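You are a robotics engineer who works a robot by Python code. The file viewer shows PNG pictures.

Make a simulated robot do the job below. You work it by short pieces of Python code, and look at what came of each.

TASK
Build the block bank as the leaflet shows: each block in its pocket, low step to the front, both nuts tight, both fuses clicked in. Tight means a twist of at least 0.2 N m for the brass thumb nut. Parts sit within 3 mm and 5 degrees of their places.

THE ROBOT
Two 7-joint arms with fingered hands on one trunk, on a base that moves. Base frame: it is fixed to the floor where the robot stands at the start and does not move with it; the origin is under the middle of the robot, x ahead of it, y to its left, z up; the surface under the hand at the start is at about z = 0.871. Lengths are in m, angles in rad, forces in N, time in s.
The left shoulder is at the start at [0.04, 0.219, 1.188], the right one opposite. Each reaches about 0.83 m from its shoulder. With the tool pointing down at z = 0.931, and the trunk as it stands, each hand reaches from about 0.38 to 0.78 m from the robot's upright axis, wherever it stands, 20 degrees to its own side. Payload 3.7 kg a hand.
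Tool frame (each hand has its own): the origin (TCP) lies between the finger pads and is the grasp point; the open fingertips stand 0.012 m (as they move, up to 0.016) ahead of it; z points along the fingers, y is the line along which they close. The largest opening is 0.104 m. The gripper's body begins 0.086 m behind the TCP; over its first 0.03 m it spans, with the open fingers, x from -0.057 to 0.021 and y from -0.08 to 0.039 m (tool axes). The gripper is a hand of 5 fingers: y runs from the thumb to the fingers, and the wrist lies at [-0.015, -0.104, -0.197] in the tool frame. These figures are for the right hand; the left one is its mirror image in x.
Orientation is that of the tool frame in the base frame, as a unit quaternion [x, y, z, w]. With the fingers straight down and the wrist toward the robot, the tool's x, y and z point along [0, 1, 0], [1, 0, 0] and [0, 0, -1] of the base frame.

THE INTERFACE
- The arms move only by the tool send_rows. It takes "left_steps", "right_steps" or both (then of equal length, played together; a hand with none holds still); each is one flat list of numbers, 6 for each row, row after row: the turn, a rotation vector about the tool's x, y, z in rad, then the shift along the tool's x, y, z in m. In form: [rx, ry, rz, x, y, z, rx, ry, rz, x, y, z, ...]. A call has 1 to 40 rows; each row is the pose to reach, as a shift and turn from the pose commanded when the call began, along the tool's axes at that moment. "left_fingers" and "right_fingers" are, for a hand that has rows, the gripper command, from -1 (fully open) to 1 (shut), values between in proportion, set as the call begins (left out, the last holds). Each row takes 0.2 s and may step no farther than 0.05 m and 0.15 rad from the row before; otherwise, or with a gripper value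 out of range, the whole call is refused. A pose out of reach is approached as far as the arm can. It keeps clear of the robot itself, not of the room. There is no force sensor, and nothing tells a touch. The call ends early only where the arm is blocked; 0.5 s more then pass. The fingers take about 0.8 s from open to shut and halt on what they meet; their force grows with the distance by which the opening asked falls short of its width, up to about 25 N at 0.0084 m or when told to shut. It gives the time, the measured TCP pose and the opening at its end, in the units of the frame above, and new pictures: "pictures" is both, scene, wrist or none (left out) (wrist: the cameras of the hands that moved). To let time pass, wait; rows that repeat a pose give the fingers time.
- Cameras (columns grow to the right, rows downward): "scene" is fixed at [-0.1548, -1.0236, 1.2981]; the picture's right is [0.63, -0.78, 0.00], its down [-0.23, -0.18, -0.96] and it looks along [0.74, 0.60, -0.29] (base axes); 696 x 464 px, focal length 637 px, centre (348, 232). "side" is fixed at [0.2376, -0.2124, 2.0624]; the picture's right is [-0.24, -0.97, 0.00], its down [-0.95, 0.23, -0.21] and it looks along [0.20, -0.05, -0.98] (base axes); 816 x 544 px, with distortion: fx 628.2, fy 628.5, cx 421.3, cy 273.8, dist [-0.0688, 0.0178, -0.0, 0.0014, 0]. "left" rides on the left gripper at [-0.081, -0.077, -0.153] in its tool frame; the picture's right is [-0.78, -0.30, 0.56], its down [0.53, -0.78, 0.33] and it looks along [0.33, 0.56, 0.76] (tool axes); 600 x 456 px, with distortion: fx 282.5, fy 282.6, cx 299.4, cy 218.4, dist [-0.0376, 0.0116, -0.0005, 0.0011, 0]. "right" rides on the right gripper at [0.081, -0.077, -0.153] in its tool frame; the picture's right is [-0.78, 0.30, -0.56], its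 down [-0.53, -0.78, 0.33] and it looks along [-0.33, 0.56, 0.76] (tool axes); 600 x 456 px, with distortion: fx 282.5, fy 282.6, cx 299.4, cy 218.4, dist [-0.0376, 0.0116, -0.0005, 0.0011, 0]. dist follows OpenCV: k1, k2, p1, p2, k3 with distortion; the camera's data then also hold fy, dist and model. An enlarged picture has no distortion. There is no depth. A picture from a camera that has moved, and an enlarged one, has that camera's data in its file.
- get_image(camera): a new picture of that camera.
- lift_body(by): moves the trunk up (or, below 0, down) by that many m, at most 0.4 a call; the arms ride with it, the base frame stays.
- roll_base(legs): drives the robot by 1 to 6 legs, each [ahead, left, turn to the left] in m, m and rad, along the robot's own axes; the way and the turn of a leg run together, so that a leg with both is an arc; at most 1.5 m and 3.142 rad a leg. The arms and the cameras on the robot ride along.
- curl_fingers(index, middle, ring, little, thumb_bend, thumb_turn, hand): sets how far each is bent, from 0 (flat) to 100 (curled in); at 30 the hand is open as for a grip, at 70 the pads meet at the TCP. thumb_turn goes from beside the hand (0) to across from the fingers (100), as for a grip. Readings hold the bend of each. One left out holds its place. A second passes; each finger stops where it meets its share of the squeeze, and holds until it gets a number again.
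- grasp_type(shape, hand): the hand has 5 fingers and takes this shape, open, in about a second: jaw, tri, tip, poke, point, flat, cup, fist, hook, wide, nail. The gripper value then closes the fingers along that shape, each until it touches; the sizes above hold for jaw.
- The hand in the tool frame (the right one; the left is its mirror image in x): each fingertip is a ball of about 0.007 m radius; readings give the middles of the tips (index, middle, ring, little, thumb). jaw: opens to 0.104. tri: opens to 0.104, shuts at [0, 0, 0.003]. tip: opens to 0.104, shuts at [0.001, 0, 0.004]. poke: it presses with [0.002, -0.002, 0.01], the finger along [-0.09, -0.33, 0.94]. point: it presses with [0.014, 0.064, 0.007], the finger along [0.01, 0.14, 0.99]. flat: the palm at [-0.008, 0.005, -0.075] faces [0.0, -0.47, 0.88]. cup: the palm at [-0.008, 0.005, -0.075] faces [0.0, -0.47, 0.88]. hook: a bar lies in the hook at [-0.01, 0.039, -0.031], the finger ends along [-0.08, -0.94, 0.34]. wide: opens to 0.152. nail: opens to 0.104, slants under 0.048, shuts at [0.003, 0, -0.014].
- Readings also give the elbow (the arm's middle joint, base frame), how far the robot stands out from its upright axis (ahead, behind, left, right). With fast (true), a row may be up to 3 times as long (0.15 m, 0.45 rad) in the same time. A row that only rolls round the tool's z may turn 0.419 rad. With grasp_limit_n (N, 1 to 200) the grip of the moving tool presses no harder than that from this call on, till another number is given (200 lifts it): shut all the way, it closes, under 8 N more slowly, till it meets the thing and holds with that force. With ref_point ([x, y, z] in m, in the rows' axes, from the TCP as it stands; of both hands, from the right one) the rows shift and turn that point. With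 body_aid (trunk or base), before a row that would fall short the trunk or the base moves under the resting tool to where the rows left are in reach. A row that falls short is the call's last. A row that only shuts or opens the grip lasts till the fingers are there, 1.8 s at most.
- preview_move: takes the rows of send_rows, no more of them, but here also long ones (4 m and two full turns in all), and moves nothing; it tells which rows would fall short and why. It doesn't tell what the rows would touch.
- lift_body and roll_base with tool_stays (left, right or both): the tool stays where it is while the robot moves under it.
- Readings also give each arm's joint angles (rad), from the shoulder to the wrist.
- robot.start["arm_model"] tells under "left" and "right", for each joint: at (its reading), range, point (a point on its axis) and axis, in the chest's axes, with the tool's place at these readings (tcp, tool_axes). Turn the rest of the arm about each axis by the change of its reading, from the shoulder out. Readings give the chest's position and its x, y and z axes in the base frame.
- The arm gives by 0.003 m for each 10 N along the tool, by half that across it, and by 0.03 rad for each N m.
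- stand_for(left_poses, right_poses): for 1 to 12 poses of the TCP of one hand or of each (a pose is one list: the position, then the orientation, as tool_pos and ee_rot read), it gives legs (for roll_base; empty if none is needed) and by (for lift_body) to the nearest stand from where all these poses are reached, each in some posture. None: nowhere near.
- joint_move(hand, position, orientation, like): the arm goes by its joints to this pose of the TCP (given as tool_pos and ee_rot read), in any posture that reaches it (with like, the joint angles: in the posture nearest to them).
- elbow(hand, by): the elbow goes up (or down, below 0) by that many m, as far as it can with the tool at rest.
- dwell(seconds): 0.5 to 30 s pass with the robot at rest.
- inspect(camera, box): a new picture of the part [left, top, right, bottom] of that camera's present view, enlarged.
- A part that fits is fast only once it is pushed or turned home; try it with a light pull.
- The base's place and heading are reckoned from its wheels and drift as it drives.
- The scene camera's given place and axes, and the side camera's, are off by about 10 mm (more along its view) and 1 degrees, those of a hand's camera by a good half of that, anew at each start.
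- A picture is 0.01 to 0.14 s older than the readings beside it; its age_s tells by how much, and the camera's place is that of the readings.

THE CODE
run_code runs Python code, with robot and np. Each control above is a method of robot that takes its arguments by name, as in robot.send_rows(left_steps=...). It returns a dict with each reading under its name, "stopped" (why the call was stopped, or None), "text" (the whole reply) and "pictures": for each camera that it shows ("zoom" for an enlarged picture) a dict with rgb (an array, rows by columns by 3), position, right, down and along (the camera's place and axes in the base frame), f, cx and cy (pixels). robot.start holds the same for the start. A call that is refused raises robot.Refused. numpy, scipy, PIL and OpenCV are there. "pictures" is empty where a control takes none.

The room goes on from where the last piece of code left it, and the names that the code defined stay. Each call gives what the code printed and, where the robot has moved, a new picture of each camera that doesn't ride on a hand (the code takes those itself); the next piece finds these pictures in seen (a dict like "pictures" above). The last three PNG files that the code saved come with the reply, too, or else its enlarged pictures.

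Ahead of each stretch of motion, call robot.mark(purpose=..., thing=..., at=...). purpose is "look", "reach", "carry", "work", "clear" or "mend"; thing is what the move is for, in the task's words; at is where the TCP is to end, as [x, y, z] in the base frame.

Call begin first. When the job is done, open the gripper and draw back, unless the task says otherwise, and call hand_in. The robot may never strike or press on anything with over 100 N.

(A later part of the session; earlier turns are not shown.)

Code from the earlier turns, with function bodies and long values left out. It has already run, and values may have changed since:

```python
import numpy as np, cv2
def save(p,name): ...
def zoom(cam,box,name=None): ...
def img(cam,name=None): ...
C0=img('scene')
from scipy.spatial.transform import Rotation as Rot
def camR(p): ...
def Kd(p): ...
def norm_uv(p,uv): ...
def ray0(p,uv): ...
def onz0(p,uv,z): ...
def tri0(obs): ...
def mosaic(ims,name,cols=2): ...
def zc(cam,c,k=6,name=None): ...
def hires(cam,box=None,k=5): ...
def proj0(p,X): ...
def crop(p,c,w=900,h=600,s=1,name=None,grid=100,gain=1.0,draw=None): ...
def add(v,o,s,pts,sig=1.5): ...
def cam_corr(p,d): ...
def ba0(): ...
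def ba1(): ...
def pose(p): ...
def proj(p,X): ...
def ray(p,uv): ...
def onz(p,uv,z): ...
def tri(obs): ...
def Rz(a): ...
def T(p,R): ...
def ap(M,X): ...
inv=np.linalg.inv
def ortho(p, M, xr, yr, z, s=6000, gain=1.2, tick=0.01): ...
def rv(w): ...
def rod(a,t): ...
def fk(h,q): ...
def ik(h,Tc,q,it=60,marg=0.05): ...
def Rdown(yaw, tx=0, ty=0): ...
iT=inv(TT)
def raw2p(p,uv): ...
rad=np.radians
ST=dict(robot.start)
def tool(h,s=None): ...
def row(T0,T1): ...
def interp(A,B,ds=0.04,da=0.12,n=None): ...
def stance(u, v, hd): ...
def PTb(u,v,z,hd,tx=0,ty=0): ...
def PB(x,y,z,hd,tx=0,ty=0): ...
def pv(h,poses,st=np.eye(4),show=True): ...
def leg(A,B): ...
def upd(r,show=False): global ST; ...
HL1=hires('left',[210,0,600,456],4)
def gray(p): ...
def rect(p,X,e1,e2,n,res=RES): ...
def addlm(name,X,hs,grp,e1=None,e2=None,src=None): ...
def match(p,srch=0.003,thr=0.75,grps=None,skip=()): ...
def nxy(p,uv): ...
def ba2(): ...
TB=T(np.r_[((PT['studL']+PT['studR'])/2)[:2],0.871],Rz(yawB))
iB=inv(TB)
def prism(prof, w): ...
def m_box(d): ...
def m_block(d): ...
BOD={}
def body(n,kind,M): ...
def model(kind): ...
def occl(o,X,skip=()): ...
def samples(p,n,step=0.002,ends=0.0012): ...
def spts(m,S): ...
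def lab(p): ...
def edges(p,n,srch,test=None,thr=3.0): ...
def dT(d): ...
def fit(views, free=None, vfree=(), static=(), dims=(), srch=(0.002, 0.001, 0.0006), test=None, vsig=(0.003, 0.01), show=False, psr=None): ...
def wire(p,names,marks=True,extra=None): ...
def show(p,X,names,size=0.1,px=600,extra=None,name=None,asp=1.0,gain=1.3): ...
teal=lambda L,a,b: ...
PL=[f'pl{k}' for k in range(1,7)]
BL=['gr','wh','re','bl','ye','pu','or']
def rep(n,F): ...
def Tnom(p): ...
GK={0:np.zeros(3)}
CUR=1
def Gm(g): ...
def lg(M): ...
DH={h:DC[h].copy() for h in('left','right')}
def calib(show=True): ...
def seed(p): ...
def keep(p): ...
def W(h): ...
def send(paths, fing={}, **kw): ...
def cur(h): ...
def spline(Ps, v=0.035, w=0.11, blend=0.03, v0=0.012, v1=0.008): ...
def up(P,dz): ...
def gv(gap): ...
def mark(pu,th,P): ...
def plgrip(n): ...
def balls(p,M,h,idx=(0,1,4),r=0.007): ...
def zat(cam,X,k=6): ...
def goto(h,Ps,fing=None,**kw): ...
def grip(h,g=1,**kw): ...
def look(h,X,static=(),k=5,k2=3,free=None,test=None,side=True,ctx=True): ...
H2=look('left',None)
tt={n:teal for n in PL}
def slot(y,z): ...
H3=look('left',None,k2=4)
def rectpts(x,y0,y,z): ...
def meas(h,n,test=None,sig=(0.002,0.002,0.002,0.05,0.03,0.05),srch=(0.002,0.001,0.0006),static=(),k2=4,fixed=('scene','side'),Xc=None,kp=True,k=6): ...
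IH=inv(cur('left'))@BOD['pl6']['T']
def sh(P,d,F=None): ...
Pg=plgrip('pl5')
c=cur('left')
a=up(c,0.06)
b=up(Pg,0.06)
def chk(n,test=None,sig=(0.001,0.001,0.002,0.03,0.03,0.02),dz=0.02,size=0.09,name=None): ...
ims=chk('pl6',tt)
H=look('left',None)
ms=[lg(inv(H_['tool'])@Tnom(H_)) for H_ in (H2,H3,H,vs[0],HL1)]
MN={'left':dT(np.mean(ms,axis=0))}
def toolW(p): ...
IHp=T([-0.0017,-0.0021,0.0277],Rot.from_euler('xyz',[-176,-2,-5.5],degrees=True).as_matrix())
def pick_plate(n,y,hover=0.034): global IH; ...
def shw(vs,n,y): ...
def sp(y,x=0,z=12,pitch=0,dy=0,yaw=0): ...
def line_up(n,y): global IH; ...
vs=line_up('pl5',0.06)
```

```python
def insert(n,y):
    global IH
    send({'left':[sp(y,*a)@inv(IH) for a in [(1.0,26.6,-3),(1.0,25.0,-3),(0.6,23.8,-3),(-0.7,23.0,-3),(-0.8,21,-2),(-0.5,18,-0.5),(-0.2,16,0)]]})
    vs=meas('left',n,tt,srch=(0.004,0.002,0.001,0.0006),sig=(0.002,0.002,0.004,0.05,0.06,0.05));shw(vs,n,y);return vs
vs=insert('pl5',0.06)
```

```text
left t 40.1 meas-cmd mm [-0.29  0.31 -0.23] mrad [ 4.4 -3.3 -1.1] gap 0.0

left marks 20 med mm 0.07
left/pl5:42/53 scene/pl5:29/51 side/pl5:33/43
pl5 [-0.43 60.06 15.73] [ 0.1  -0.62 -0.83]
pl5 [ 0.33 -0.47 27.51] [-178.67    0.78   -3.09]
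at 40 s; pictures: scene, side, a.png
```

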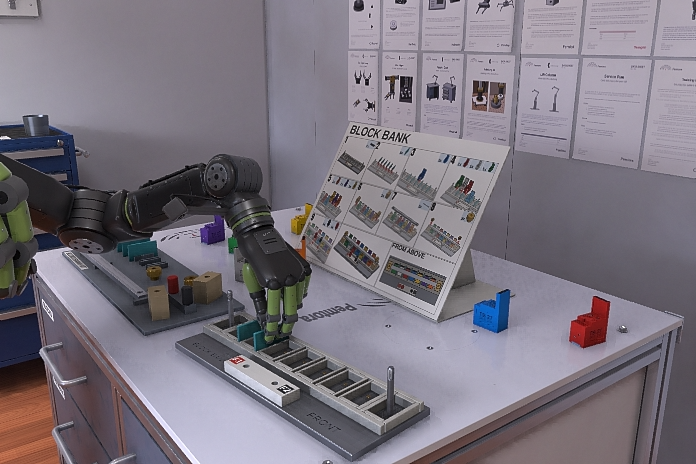

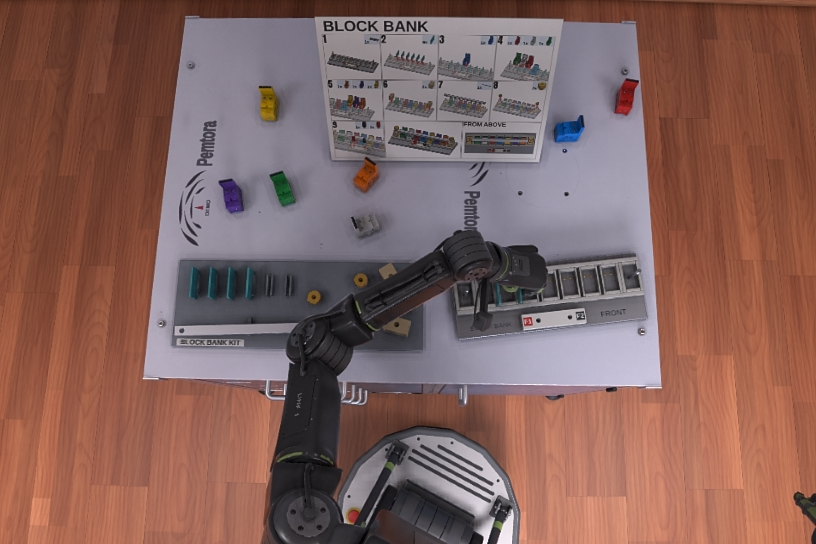

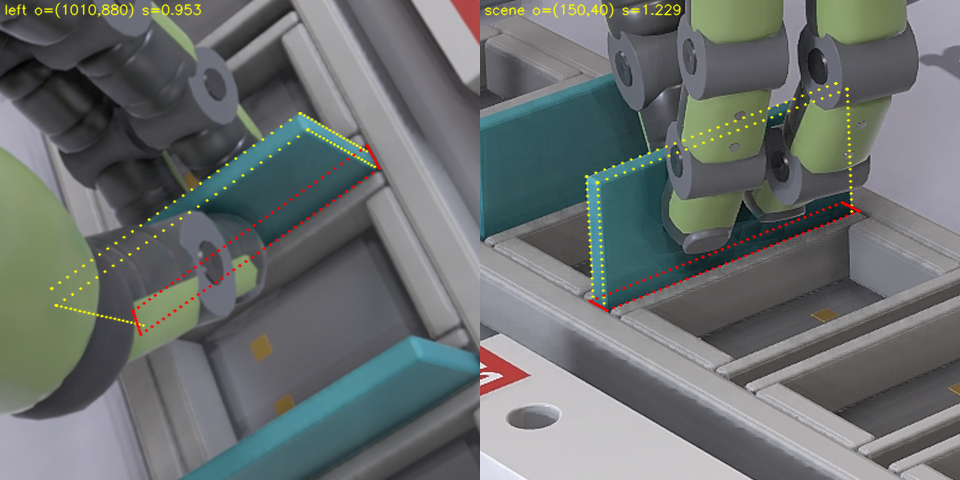

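```python
def seat(n,y):
    dz=ap(iB,BOD[n]['T'][:3,3])[2]*1000-12.2;c=cur('left')
    send({'left':[sh(c,(0.1,0,-dz/2)),sh(c,(0.2,0,-dz))]})
    mark('clear','separator plate',up(cur('left'),0.06));grip('left',gv(0.017));BOD[n]['T']=slot(y,0.0124)
def fetch_plate(n,y,hover=0.032):
    global IH
    Pg=plgrip(n)@T([-0.0004,0.0008,0],np.eye(3));mark('reach','separator plate',Pg)
    c=cur('left');a=up(c,0.058);b=up(Pg,0.06)
    goto('left',[a,b,Pg],blend=0.04)
    grip('left',1,grasp_limit_n=15);print(ST['left_fingertips'])
    IH=IHp.copy();Ph=sp(y,0.9,hover*1000,-3)@inv(IH)
    mark('carry','separator plate',slot(y,0.012)@inv(IH))
    c=cur('left');a=up(c,0.082);b=Ph.copy();b[2,3]=a[2,3]
    goto('left',[a,b,Ph],blend=0.04)
    vs=meas('left',n,tt,srch=(0.005,0.003,0.002,0.001,0.0006),sig=(0.003,0.003,0.002,0.08,0.04,0.08))
    IH=inv(cur('left'))@BOD[n]['T'];shw(vs,n,y);return vs
IHp=T([-0.0002,-0.0011,0.0274],Rot.from_euler('xyz',[-177.5,-0.5,-3.5],degrees=True).as_matrix())
seat('pl5',0.06);vs=fetch_plate('pl4',0.02)
```

```text
left t 41.3 meas-cmd mm [ 0.31 -0.26  0.8 ] mrad [ 2.4 -3.1 -1.1] gap 0.0
left t 42.6 meas-cmd mm [ 0.01  0.34 -0.9 ] mrad [ 4.4 -3.3 -1.1] gap 0.0166
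left t 48.1 meas-cmd mm [-1.05  0.07  0.1 ] mrad [-2.   0.3 -3.9] gap 0.0165
left t 49.2 meas-cmd mm [-1.35  0.07  0.  ] mrad [-2.   0.3 -3.9] gap 0.0
[[-0.0083, 0.0082, 0.0043], [0.0077, 0.0089, 0.0043], [0.0251, -0.0067, -0.0582], [0.0362, -0.0082, -0.0622], [0.0002, -0.006, 0.0034]]
left t 54.9 meas-cmd mm [ 0.03 -0.26 -0.98] mrad [ 1.9 -3.1  0.8] gap 0.0002

left marks 18 med mm 0.04
left/pl4:62/81 scene/pl4:72/97 side/pl4:41/58
pl4 [ 2.29 18.26 32.5 ] [ 1.72 -3.38 -4.32]
pl4 [ 0.8  -0.7  25.95] [-176.21   -0.5     0.74]
at 55 s; pictures: scene, side, a.png
```

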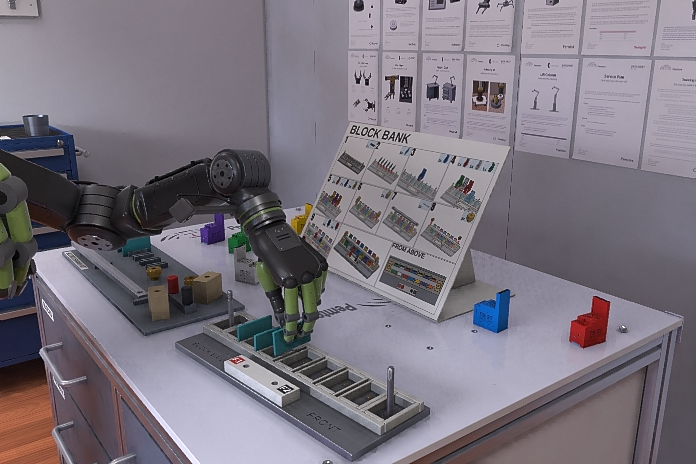

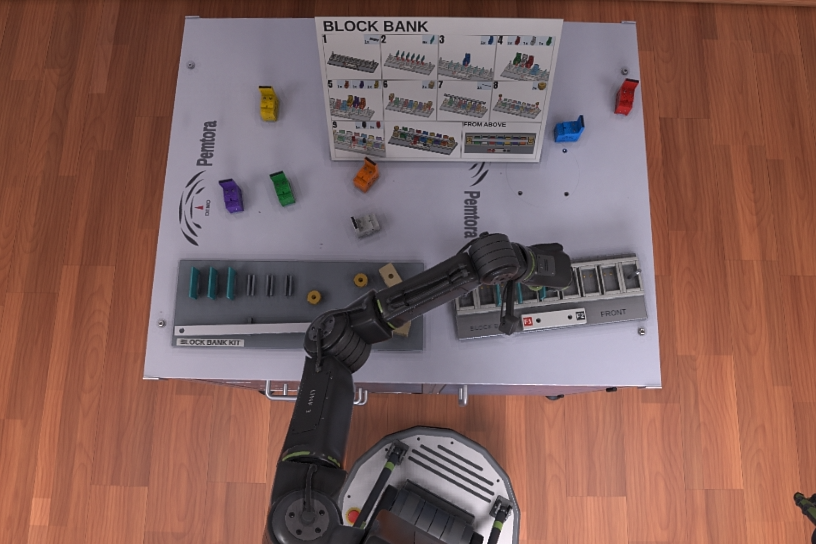

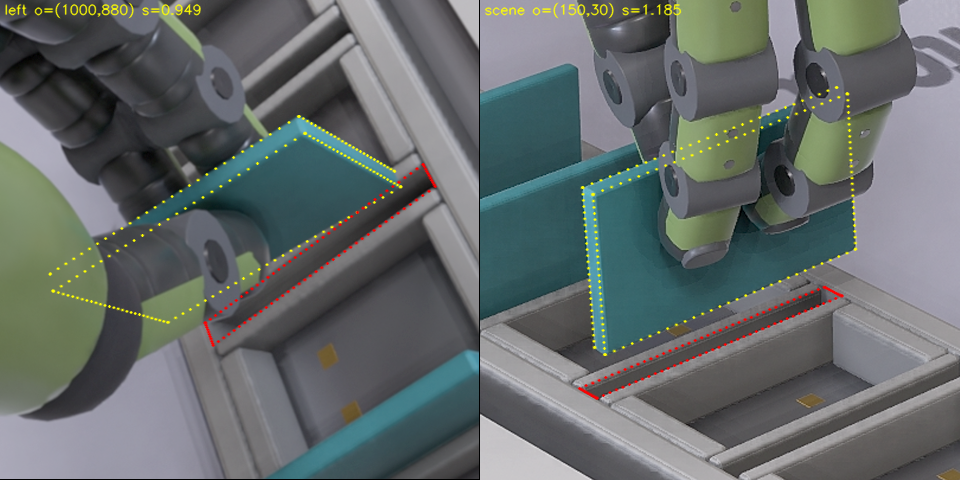

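```python
vs=line_up('pl4',0.02)
```

```text
left t 55.8 meas-cmd mm [-0.3  -0.36 -1.44] mrad [ 4.9 -6.5  2.4] gap 0.0002

left marks 18 med mm 0.02
left/pl4:61/78 scene/pl4:69/98 side/pl4:38/53
pl4 [ 1.16 21.33 27.9 ] [ 0.32 -3.1  -0.18]
pl4 [ 0.96 -0.68 26.05] [-176.22   -0.44    0.54]
at 56 s; pictures: scene, side, a.png
```

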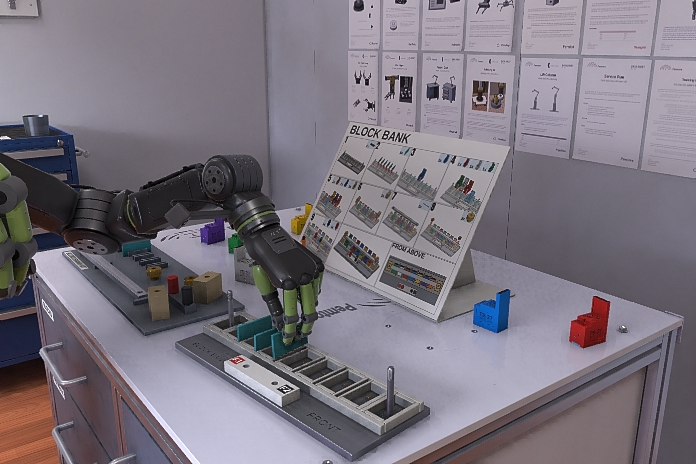

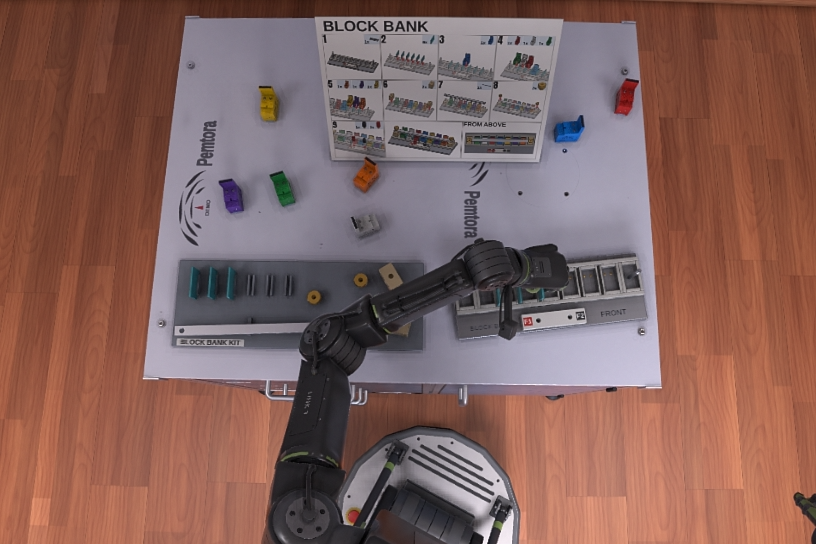

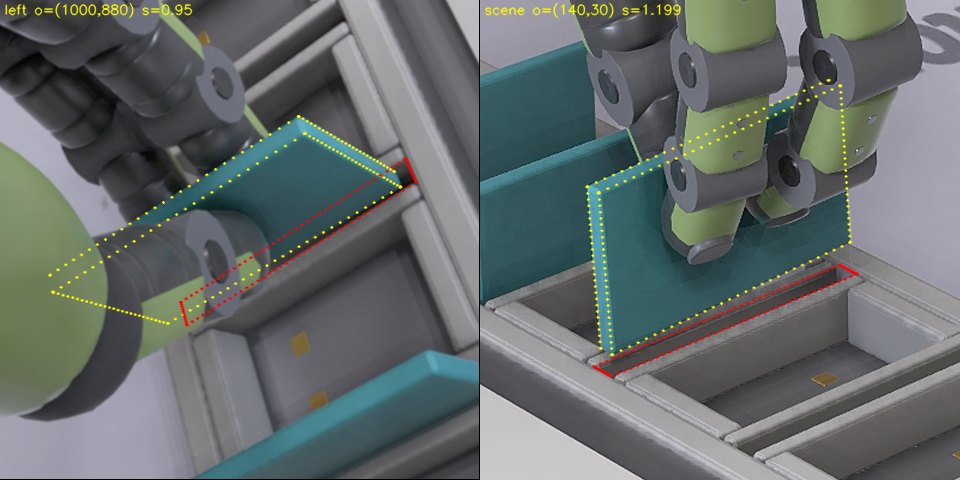

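```python
vs=insert('pl4',0.02)
```

```text
left t 57.5 meas-cmd mm [ 0.52  0.04 -0.17] mrad [ 2.2 -2.8 -0.9] gap 0.0002

left marks 16 med mm 0.02
left/pl4:44/58 scene/pl4:33/57 side/pl4:31/38
pl4 [-0.43 19.68 16.16] [-0.26 -0.15  0.02]
pl4 [ 1.18 -0.81 25.88] [-176.15   -0.15    0.82]
at 58 s; pictures: scene, side, a.png
```

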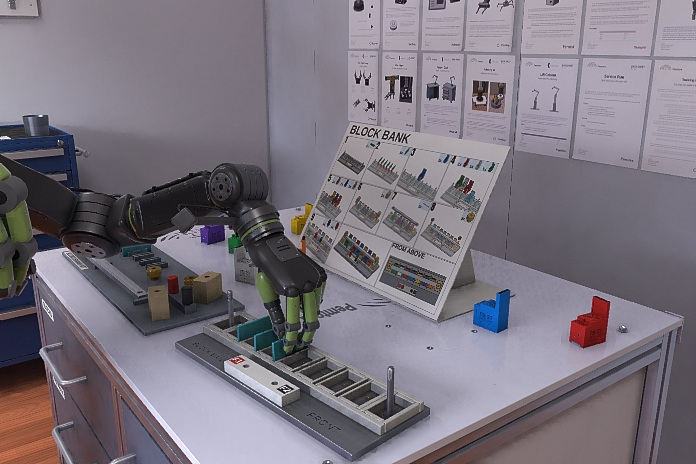

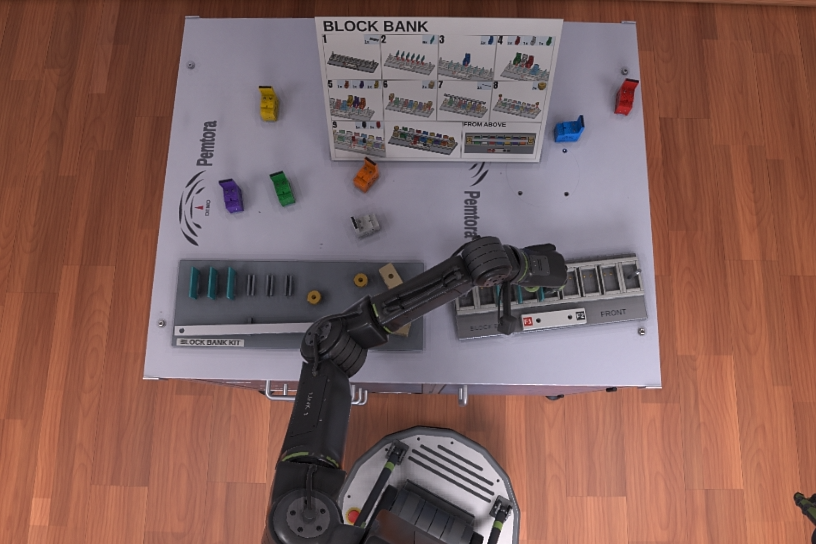

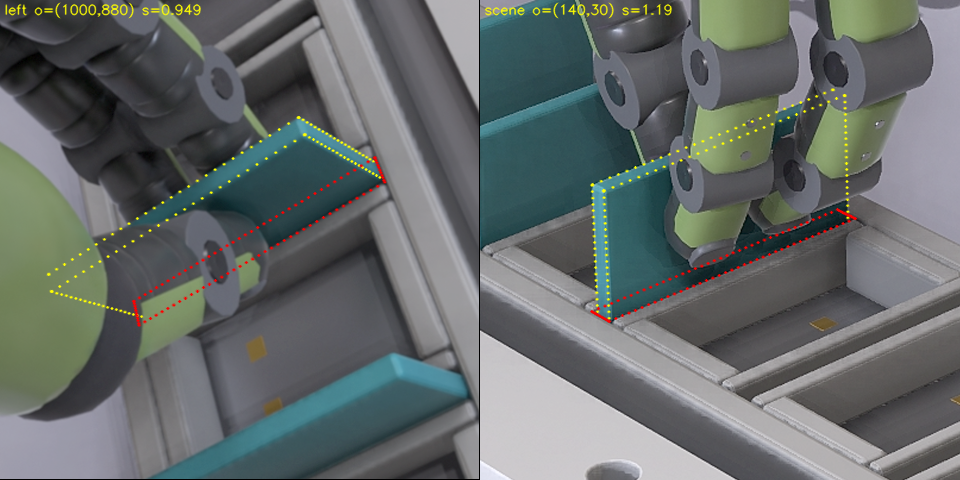

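```python
def good(vs,n,k=45): 
    ok=all(n in p.get('E',{}) and p['E'][n]['in'].sum()>=k for p in vs[:2]) and len(vs[0]['m'])>=6
    if not ok: print('FIT DOUBTFUL')
    return ok
IHp=T([0.0008,-0.0014,0.0268],Rot.from_euler('xyz',[-177,-0.4,-2],degrees=True).as_matrix())
seat('pl4',0.02);vs=fetch_plate('pl3',-0.02)
if good(vs,'pl3'): vs=line_up('pl3',-0.02)
```

```text
left t 58.2 meas-cmd mm [-0.38 -0.13  0.49] mrad [ 2.2 -2.8 -0.9] gap 0.0002
left t 59.5 meas-cmd mm [-0.38 -0.23  0.59] mrad [ 2.2 -2.8 -0.9] gap 0.0176
left t 65.3 meas-cmd mm [0.38 0.12 1.1 ] mrad [0.  0.  0.3] gap 0.0176
left t 66.8 meas-cmd mm [0.38 0.12 1.2 ] mrad [0.  0.  0.3] gap 0.0001
[[-0.0082, 0.0061, 0.0038], [0.0094, 0.0053, 0.0031], [0.0255, -0.0071, -0.061], [0.0362, -0.0079, -0.0662], [0.0, -0.0065, 0.0032]]
left t 73.4 meas-cmd mm [0.16 0.01 0.56] mrad [ 1.2 -6.  -3. ] gap 0.0001

left marks 13 med mm 0.03
left/pl3:60/78 scene/pl3:68/92 side/pl3:42/60
pl3 [  1.57 -19.72  31.52] [ 3.1  -3.6  -5.57]
pl3 [ 0.33 -2.29 27.23] [-174.47   -0.3     3.36]
left t 74.5 meas-cmd mm [ 0.67 -0.23  0.77] mrad [-2.5  0.6 -1.2] gap 0.0001

left marks 12 med mm 0.04
left/pl3:65/85 scene/pl3:69/99 side/pl3:37/53
pl3 [  1.69 -19.9   27.08] [-0.54 -3.73  2.05]
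pl3 [ 0.98 -2.31 27.12] [-174.75    0.73    1.7 ]
at 74 s; pictures: scene, side, a.png
```

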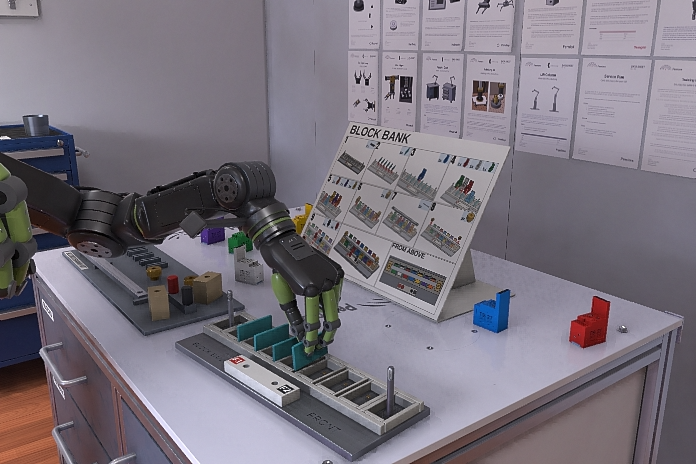

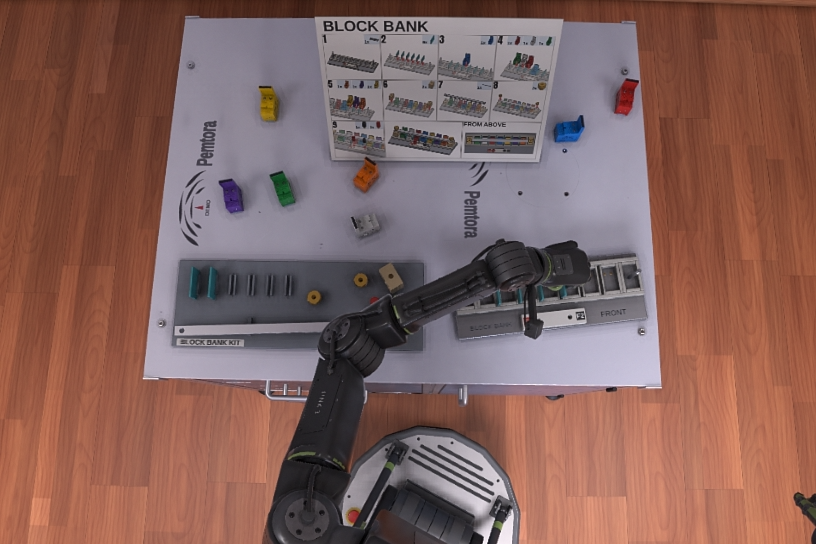

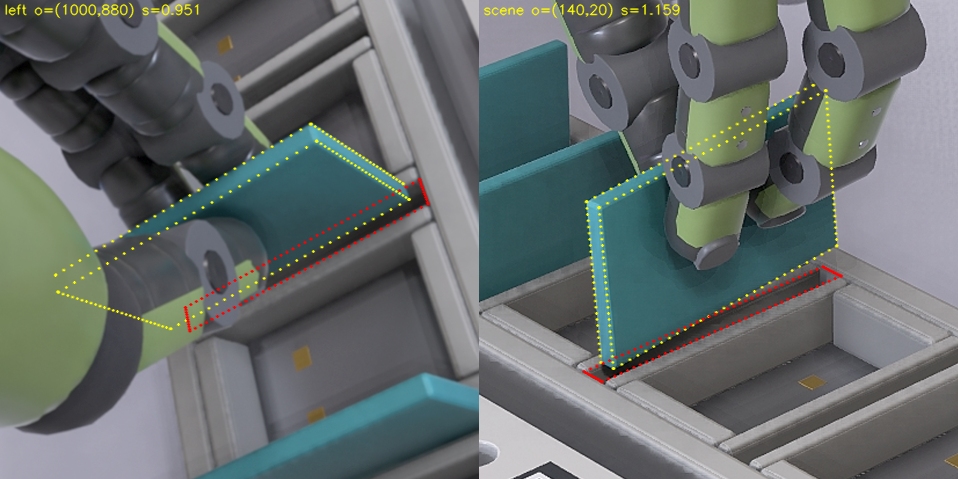

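```python
def is_in(n,y):
    M=iB@BOD[n]['T'];e=Rot.from_matrix(M[:3,:3]).as_euler('xyz',degrees=True)
    ok=M[2,3]<0.018 and abs(M[1,3]-y)<0.001 and abs(e[1])<2.5 and abs(M[0,3])<0.0012
    print('in' if ok else 'NOT IN');return ok
vs=insert('pl3',-0.02)
if is_in('pl3',-0.02):
    seat('pl3',-0.02);vs=fetch_plate('pl2',-0.06)
    if good(vs,'pl2'): vs=line_up('pl2',-0.06)
```

```text
left t 76.3 meas-cmd mm [ 0.87 -0.5   0.17] mrad [ 0.7 -7.2  1.6] gap 0.0001

left marks 10 med mm 0.02
left/pl3:44/60 scene/pl3:33/57 side/pl3:35/48
pl3 [ -0.44 -20.24  16.67] [ 0.02 -0.59 -1.01]
pl3 [ 1.   -2.21 27.16] [-174.77    0.94    2.73]
in
left t 77.1 meas-cmd mm [-0.13 -1.47 -0.26] mrad [ 0.7 -7.1  3.6] gap 0.0001
left t 78.4 meas-cmd mm [1.17 0.13 0.64] mrad [ 0.7 -7.3 -0.4] gap 0.0168
left t 84.6 meas-cmd mm [ 0.6  -0.06 -0.4 ] mrad [0.  0.  4.3] gap 0.0162
left t 85.7 meas-cmd mm [ 0.3  -0.56 -0.4 ] mrad [-4.   0.5  6.3] gap 0.0001
[[-0.0097, 0.0044, 0.0046], [0.0087, 0.0062, 0.002], [0.0249, -0.0068, -0.0574], [0.0354, -0.0083, -0.0643], [-0.001, -0.0089, 0.0027]]
left t 91.9 meas-cmd mm [ 0.01 -1.13 -0.24] mrad [ 5.5 -2.4 -3. ] gap 0.0001

left marks 10 med mm 0.03
left/pl2:64/84 scene/pl2:77/98 side/pl2:43/72
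pl2 [  1.71 -60.58  31.42] [ 3.44 -4.68 -6.45]
pl2 [ 1.   -3.36 26.53] [-174.35    1.      4.34]
left t 93.6 meas-cmd mm [ 0.28 -0.68 -0.84] mrad [ 0.5 -2.6  0.1] gap 0.0001

left marks 9 med mm 0.03
left/pl2:61/82 scene/pl2:74/99 side/pl2:46/53
pl2 [  0.93 -58.97  27.22] [-0.41 -3.04 -0.37]
pl2 [ 1.31 -3.21 26.82] [-174.49    0.99    4.76]
at 94 s; pictures: scene, side, a.png
```

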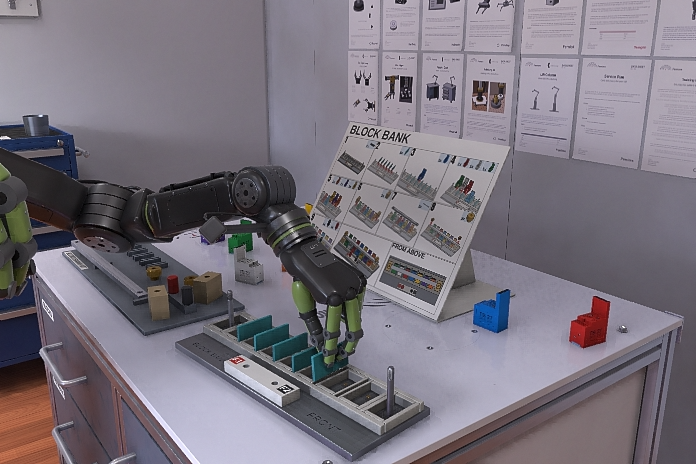

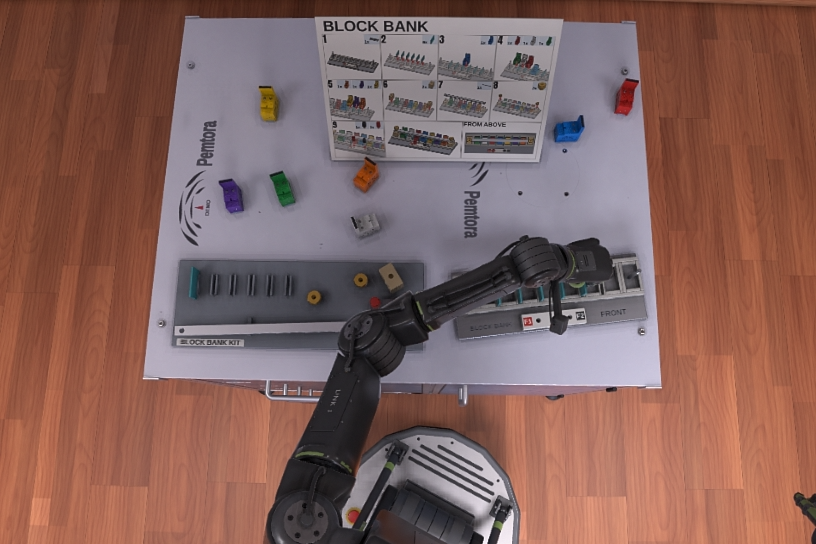

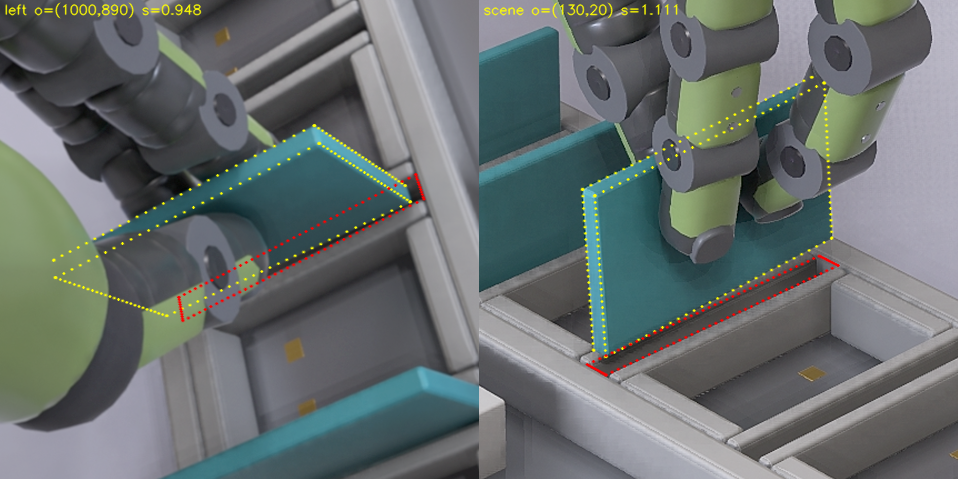

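```python
vs=insert('pl2',-0.06)
IHp=T([0.0010,-0.0022,0.027],Rot.from_euler('xyz',[-175.5,0.3,2],degrees=True).as_matrix())
if is_in('pl2',-0.06):
    seat('pl2',-0.06);vs=fetch_plate('pl1',-0.10)
    X=ap(TB,[0,-0.135,0.06]);mosaic([show(zat('side',X),X,[],0.12,500),show(zat('scene',X,5),X,[],0.12,500)],'b.png')
```

```text
left t 95.4 meas-cmd mm [-0.05 -1.49 -0.32] mrad [ 1.2 -2.   2.7] gap 0.0001

left marks 8 med mm 0.03
left/pl2:48/62 scene/pl2:37/60 side/pl2:33/48
pl2 [ -0.07 -59.9   16.64] [-1.6   0.28 -0.12]
pl2 [ 1.1  -2.55 26.82] [-176.1     0.56    4.95]
in
left t 96.2 meas-cmd mm [-0.55 -0.57 -0.08] mrad [ 1.2 -2.   2.7] gap 0.0001
left t 97.5 meas-cmd mm [-0.15 -0.17 -0.58] mrad [ 3.2 -2.1  2.7] gap 0.0173
left t 104.0 meas-cmd mm [0.04 1.02 2.2 ] mrad [ 1.7 -2.3  0.3] gap 0.0173
left t 105.5 meas-cmd mm [0.04 0.62 2.2 ] mrad [ 1.7 -2.3  0.3] gap 0.0012
[[-0.0099, 0.0059, 0.0034], [0.0081, 0.006, 0.0037], [0.0242, -0.0071, -0.0599], [0.0358, -0.0079, -0.0661], [-0.0008, -0.0082, 0.0023]]
left t 112.6 meas-cmd mm [-0.57  0.3  -1.42] mrad [ 0.6  1.6 -1.8] gap 0.0012

left marks 8 med mm 0.01
left/pl1:64/81 scene/pl1:73/96 side/pl1:49/63
pl1 [  -1.15 -101.05   29.35] [-0.93 -1.56  2.73]
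pl1 [-0.48 -1.77 27.37] [-176.34   -0.81   -0.9 ]
at 113 s; pictures: scene, side, a.png, b.png
```

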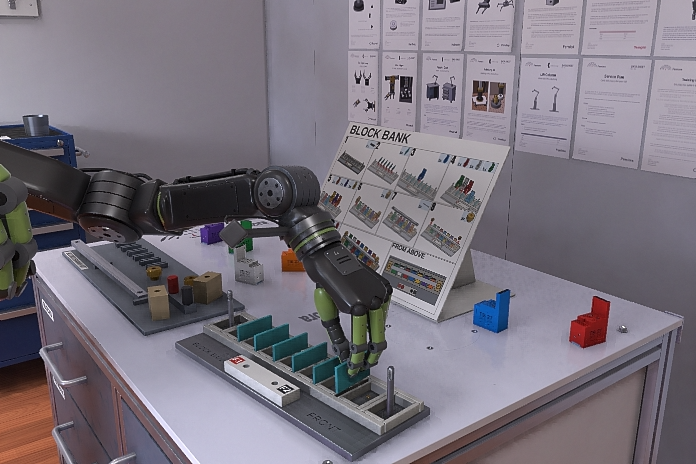

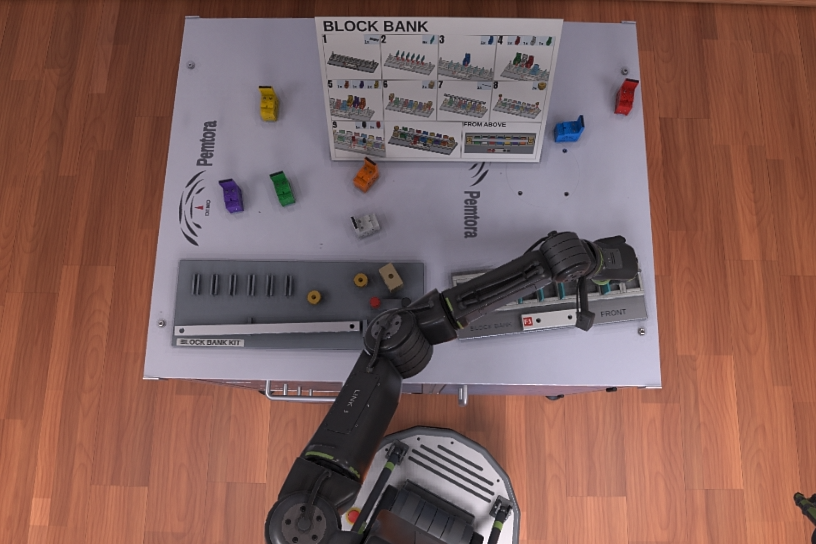

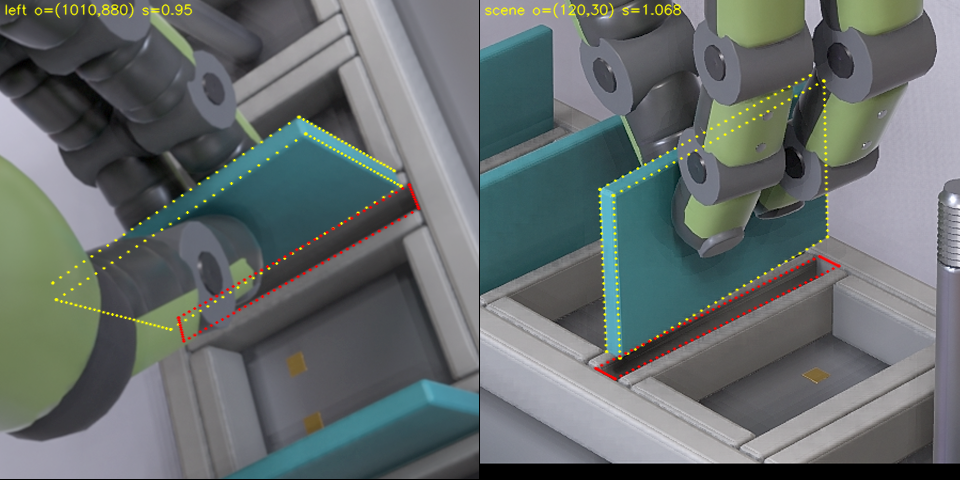

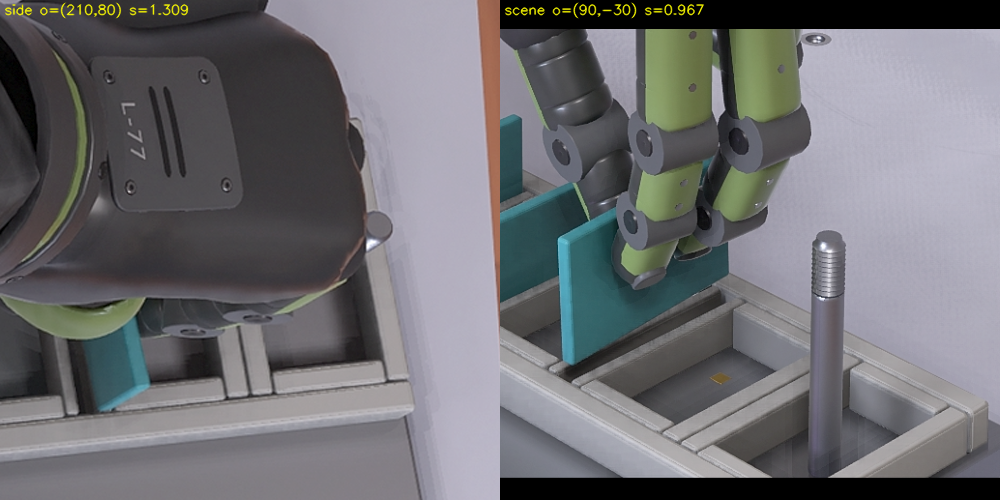

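```python
vs=line_up('pl1',-0.10)
if good(vs,'pl1'): vs=insert('pl1',-0.10);is_in('pl1',-0.10)
print(ST['left_joint angles'],ST['left_elbow'],ST['robot x, y, heading'],ST['chest position'],ST['trunk travel left (down, up)'])
```

```text
left t 113.5 meas-cmd mm [ 0.51  1.63 -1.97] mrad [ 8.6 -2.7  4.8] gap 0.0012

left marks 8 med mm 0.01
left/pl1:64/81 scene/pl1:76/99 side/pl1:51/60
pl1 [  2.34 -99.36  28.02] [ 0.44 -3.09  0.29]
pl1 [-0.46 -1.78 27.35] [-176.35   -0.9    -0.96]
left t 115.3 meas-cmd mm [-0.76  0.09  0.17] mrad [ 2.8 -4.9 -2. ] gap 0.0012

left marks 9 med mm 0.02
left/pl1:46/61 scene/pl1:33/55 side/pl1:35/59
pl1 [  -0.48 -100.57   16.97] [ 0.66 -0.7   0.05]
pl1 [-0.13 -2.11 27.4 ] [-175.51   -0.25   -1.25]
in
[1.143, 0.08, -0.902, 0.918, 1.103, -1.077, -0.426] [0.3413, -0.2106, 1.0692] [-0.0624, -0.1537, -0.748] [-0.0616, -0.1588, 1.1868] [-0.426, 0.046]
at 115 s; pictures: scene, side, a.png
```

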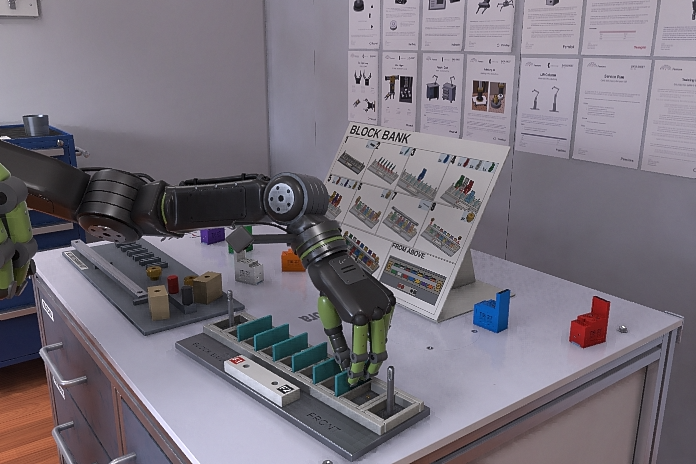

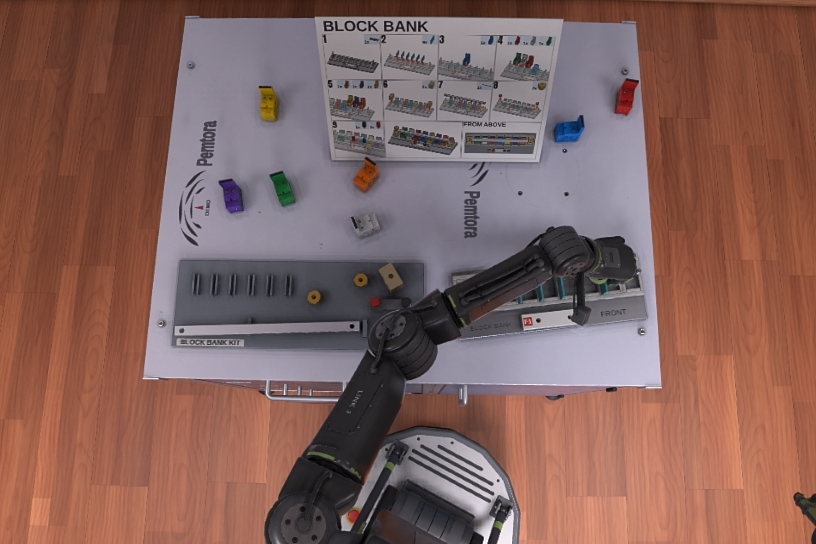

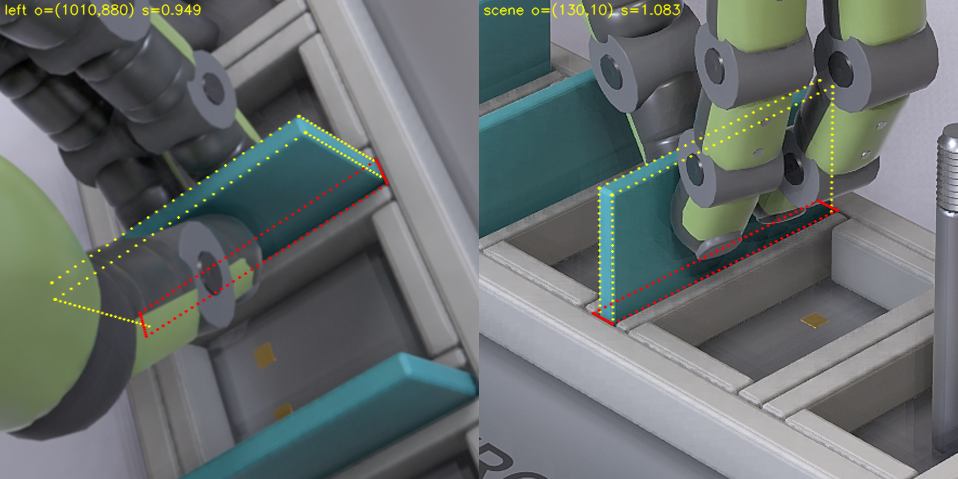

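```python
seat('pl1',-0.10)
def RB():
    x,y,h=ST['robot x, y, heading'];return Gm(GK[CUR])@T([x,y,0],Rz(h))
Ppark=RB()@T([0.45,0.20,1.08],Rdown(rad(-15)))
mark('clear','separator plate',Ppark)
c=cur('left');goto('left',[up(c,0.075),Ppark],gv(0.05),blend=0.06)
print(ST['left_joint angles'],ST['left_elbow'],ST['stands out'])
zC=hires('scene',[190,290,400,410],6);zS=hires('side',[460,245,630,330],6)
fit([zC,zS],{n:[0.001,0.001,0.002,0.03,0.03,0.02] for n in PL},show=True,test=tt)
for n in PL: rep(n,TB)
zoom('side',[430,360,680,480],'a.png')
print(ap(iT,onz(C0,(55,346),0.0)),ap(iT,onz(C0,(0,358),0.0)))
```

```text
left t 116.0 meas-cmd mm [ 0.14 -0.28  0.84] mrad [ 2.8 -4.9 -2. ] gap 0.0012
left t 117.3 meas-cmd mm [ 0.04 -0.28  0.94] mrad [ 2.8 -4.9 -2. ] gap 0.0181
left t 120.6 meas-cmd mm [-1.01  0.57  0.6 ] mrad [-0.  -0.  -4.1] gap 0.0496
[1.082, 0.836, -0.609, 2.157, 1.101, -1.766, 0.688] [0.4201, 0.0097, 1.103] [0.517, 0.326, 0.524, 0.603]
scene/pl1:79/93 scene/pl2:75/93 scene/pl3:74/92 scene/pl4:71/92 scene/pl5:71/92 scene/pl6:57/91 side/pl1:79/87 side/pl2:75/83 side/pl3:74/80 side/pl4:73/75 side/pl5:59/64 side/pl6:48/64
pl1 [  -0.08 -100.45   12.39] [ 0.09  0.04 -0.02]
pl2 [  0.08 -60.01  12.35] [0.03 0.02 0.04]
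pl3 [ -0.48 -20.29  12.35] [ 0.21 -0.01 -0.  ]
pl4 [-0.32 19.81 12.39] [0.27 0.07 0.05]
pl5 [-0.41 60.52 12.45] [ 0.8   0.15 -0.14]
pl6 [  0.12 100.53  12.42] [ 1.14 -0.01 -0.68]
[ 0.6101  1.8221 -0.871 ] [ 0.3934  1.8424 -0.871 ]
at 121 s; pictures: scene, side, a.png
```

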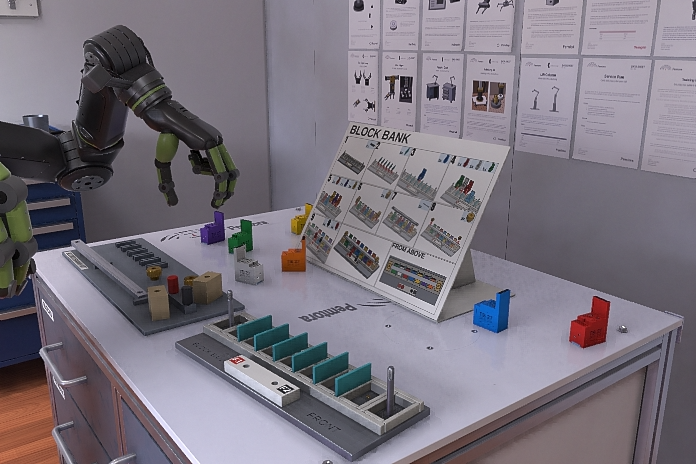

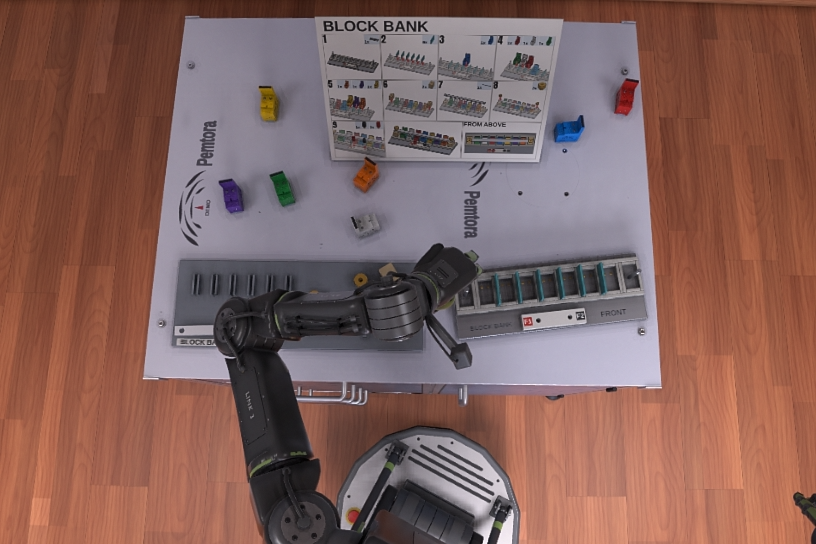

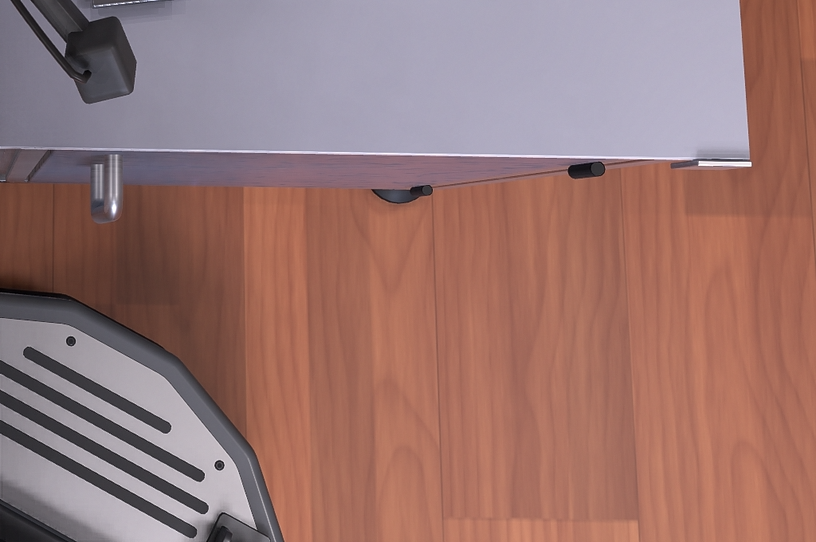

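```python
S2=stance(0.025,-0.51,78)
print(ap(iT,RB()[:3,3]),leg(RB(),S2))
mark('reach','blue block',up(BOD['bl']['T'],0.024))
r=upd(robot.roll_base(legs=[leg(RB(),S2)]))
CMD={};GK[2]=GK[1].copy();CUR=2
print(ST['t'],ST['robot x, y, heading'],ST['right_tool_pos'],ST['right_joint angles'],ST['stands out'])
r=upd(robot.grasp_type(shape='tri',hand='right'))
H=look('right',None);crop(H,(950,700),1900,1450,0.5,'a.png',draw=wire(H,PL+BL+['spA','spB']))
```

```text
[-0.0211 -0.1616 -0.871 ] [-0.1251234542978108, -0.3861409461497196, 1.8327797519898423]
125.3 [-0.1047, -0.5022, 1.145] [0.3653, -0.3537, 1.1819] [0.86, 1.583, -0.079, 2.196, 1.662, -1.676, 0.63] [0.517, 0.326, 0.523, 0.604]
at 126 s; pictures: scene, side, a.png
```

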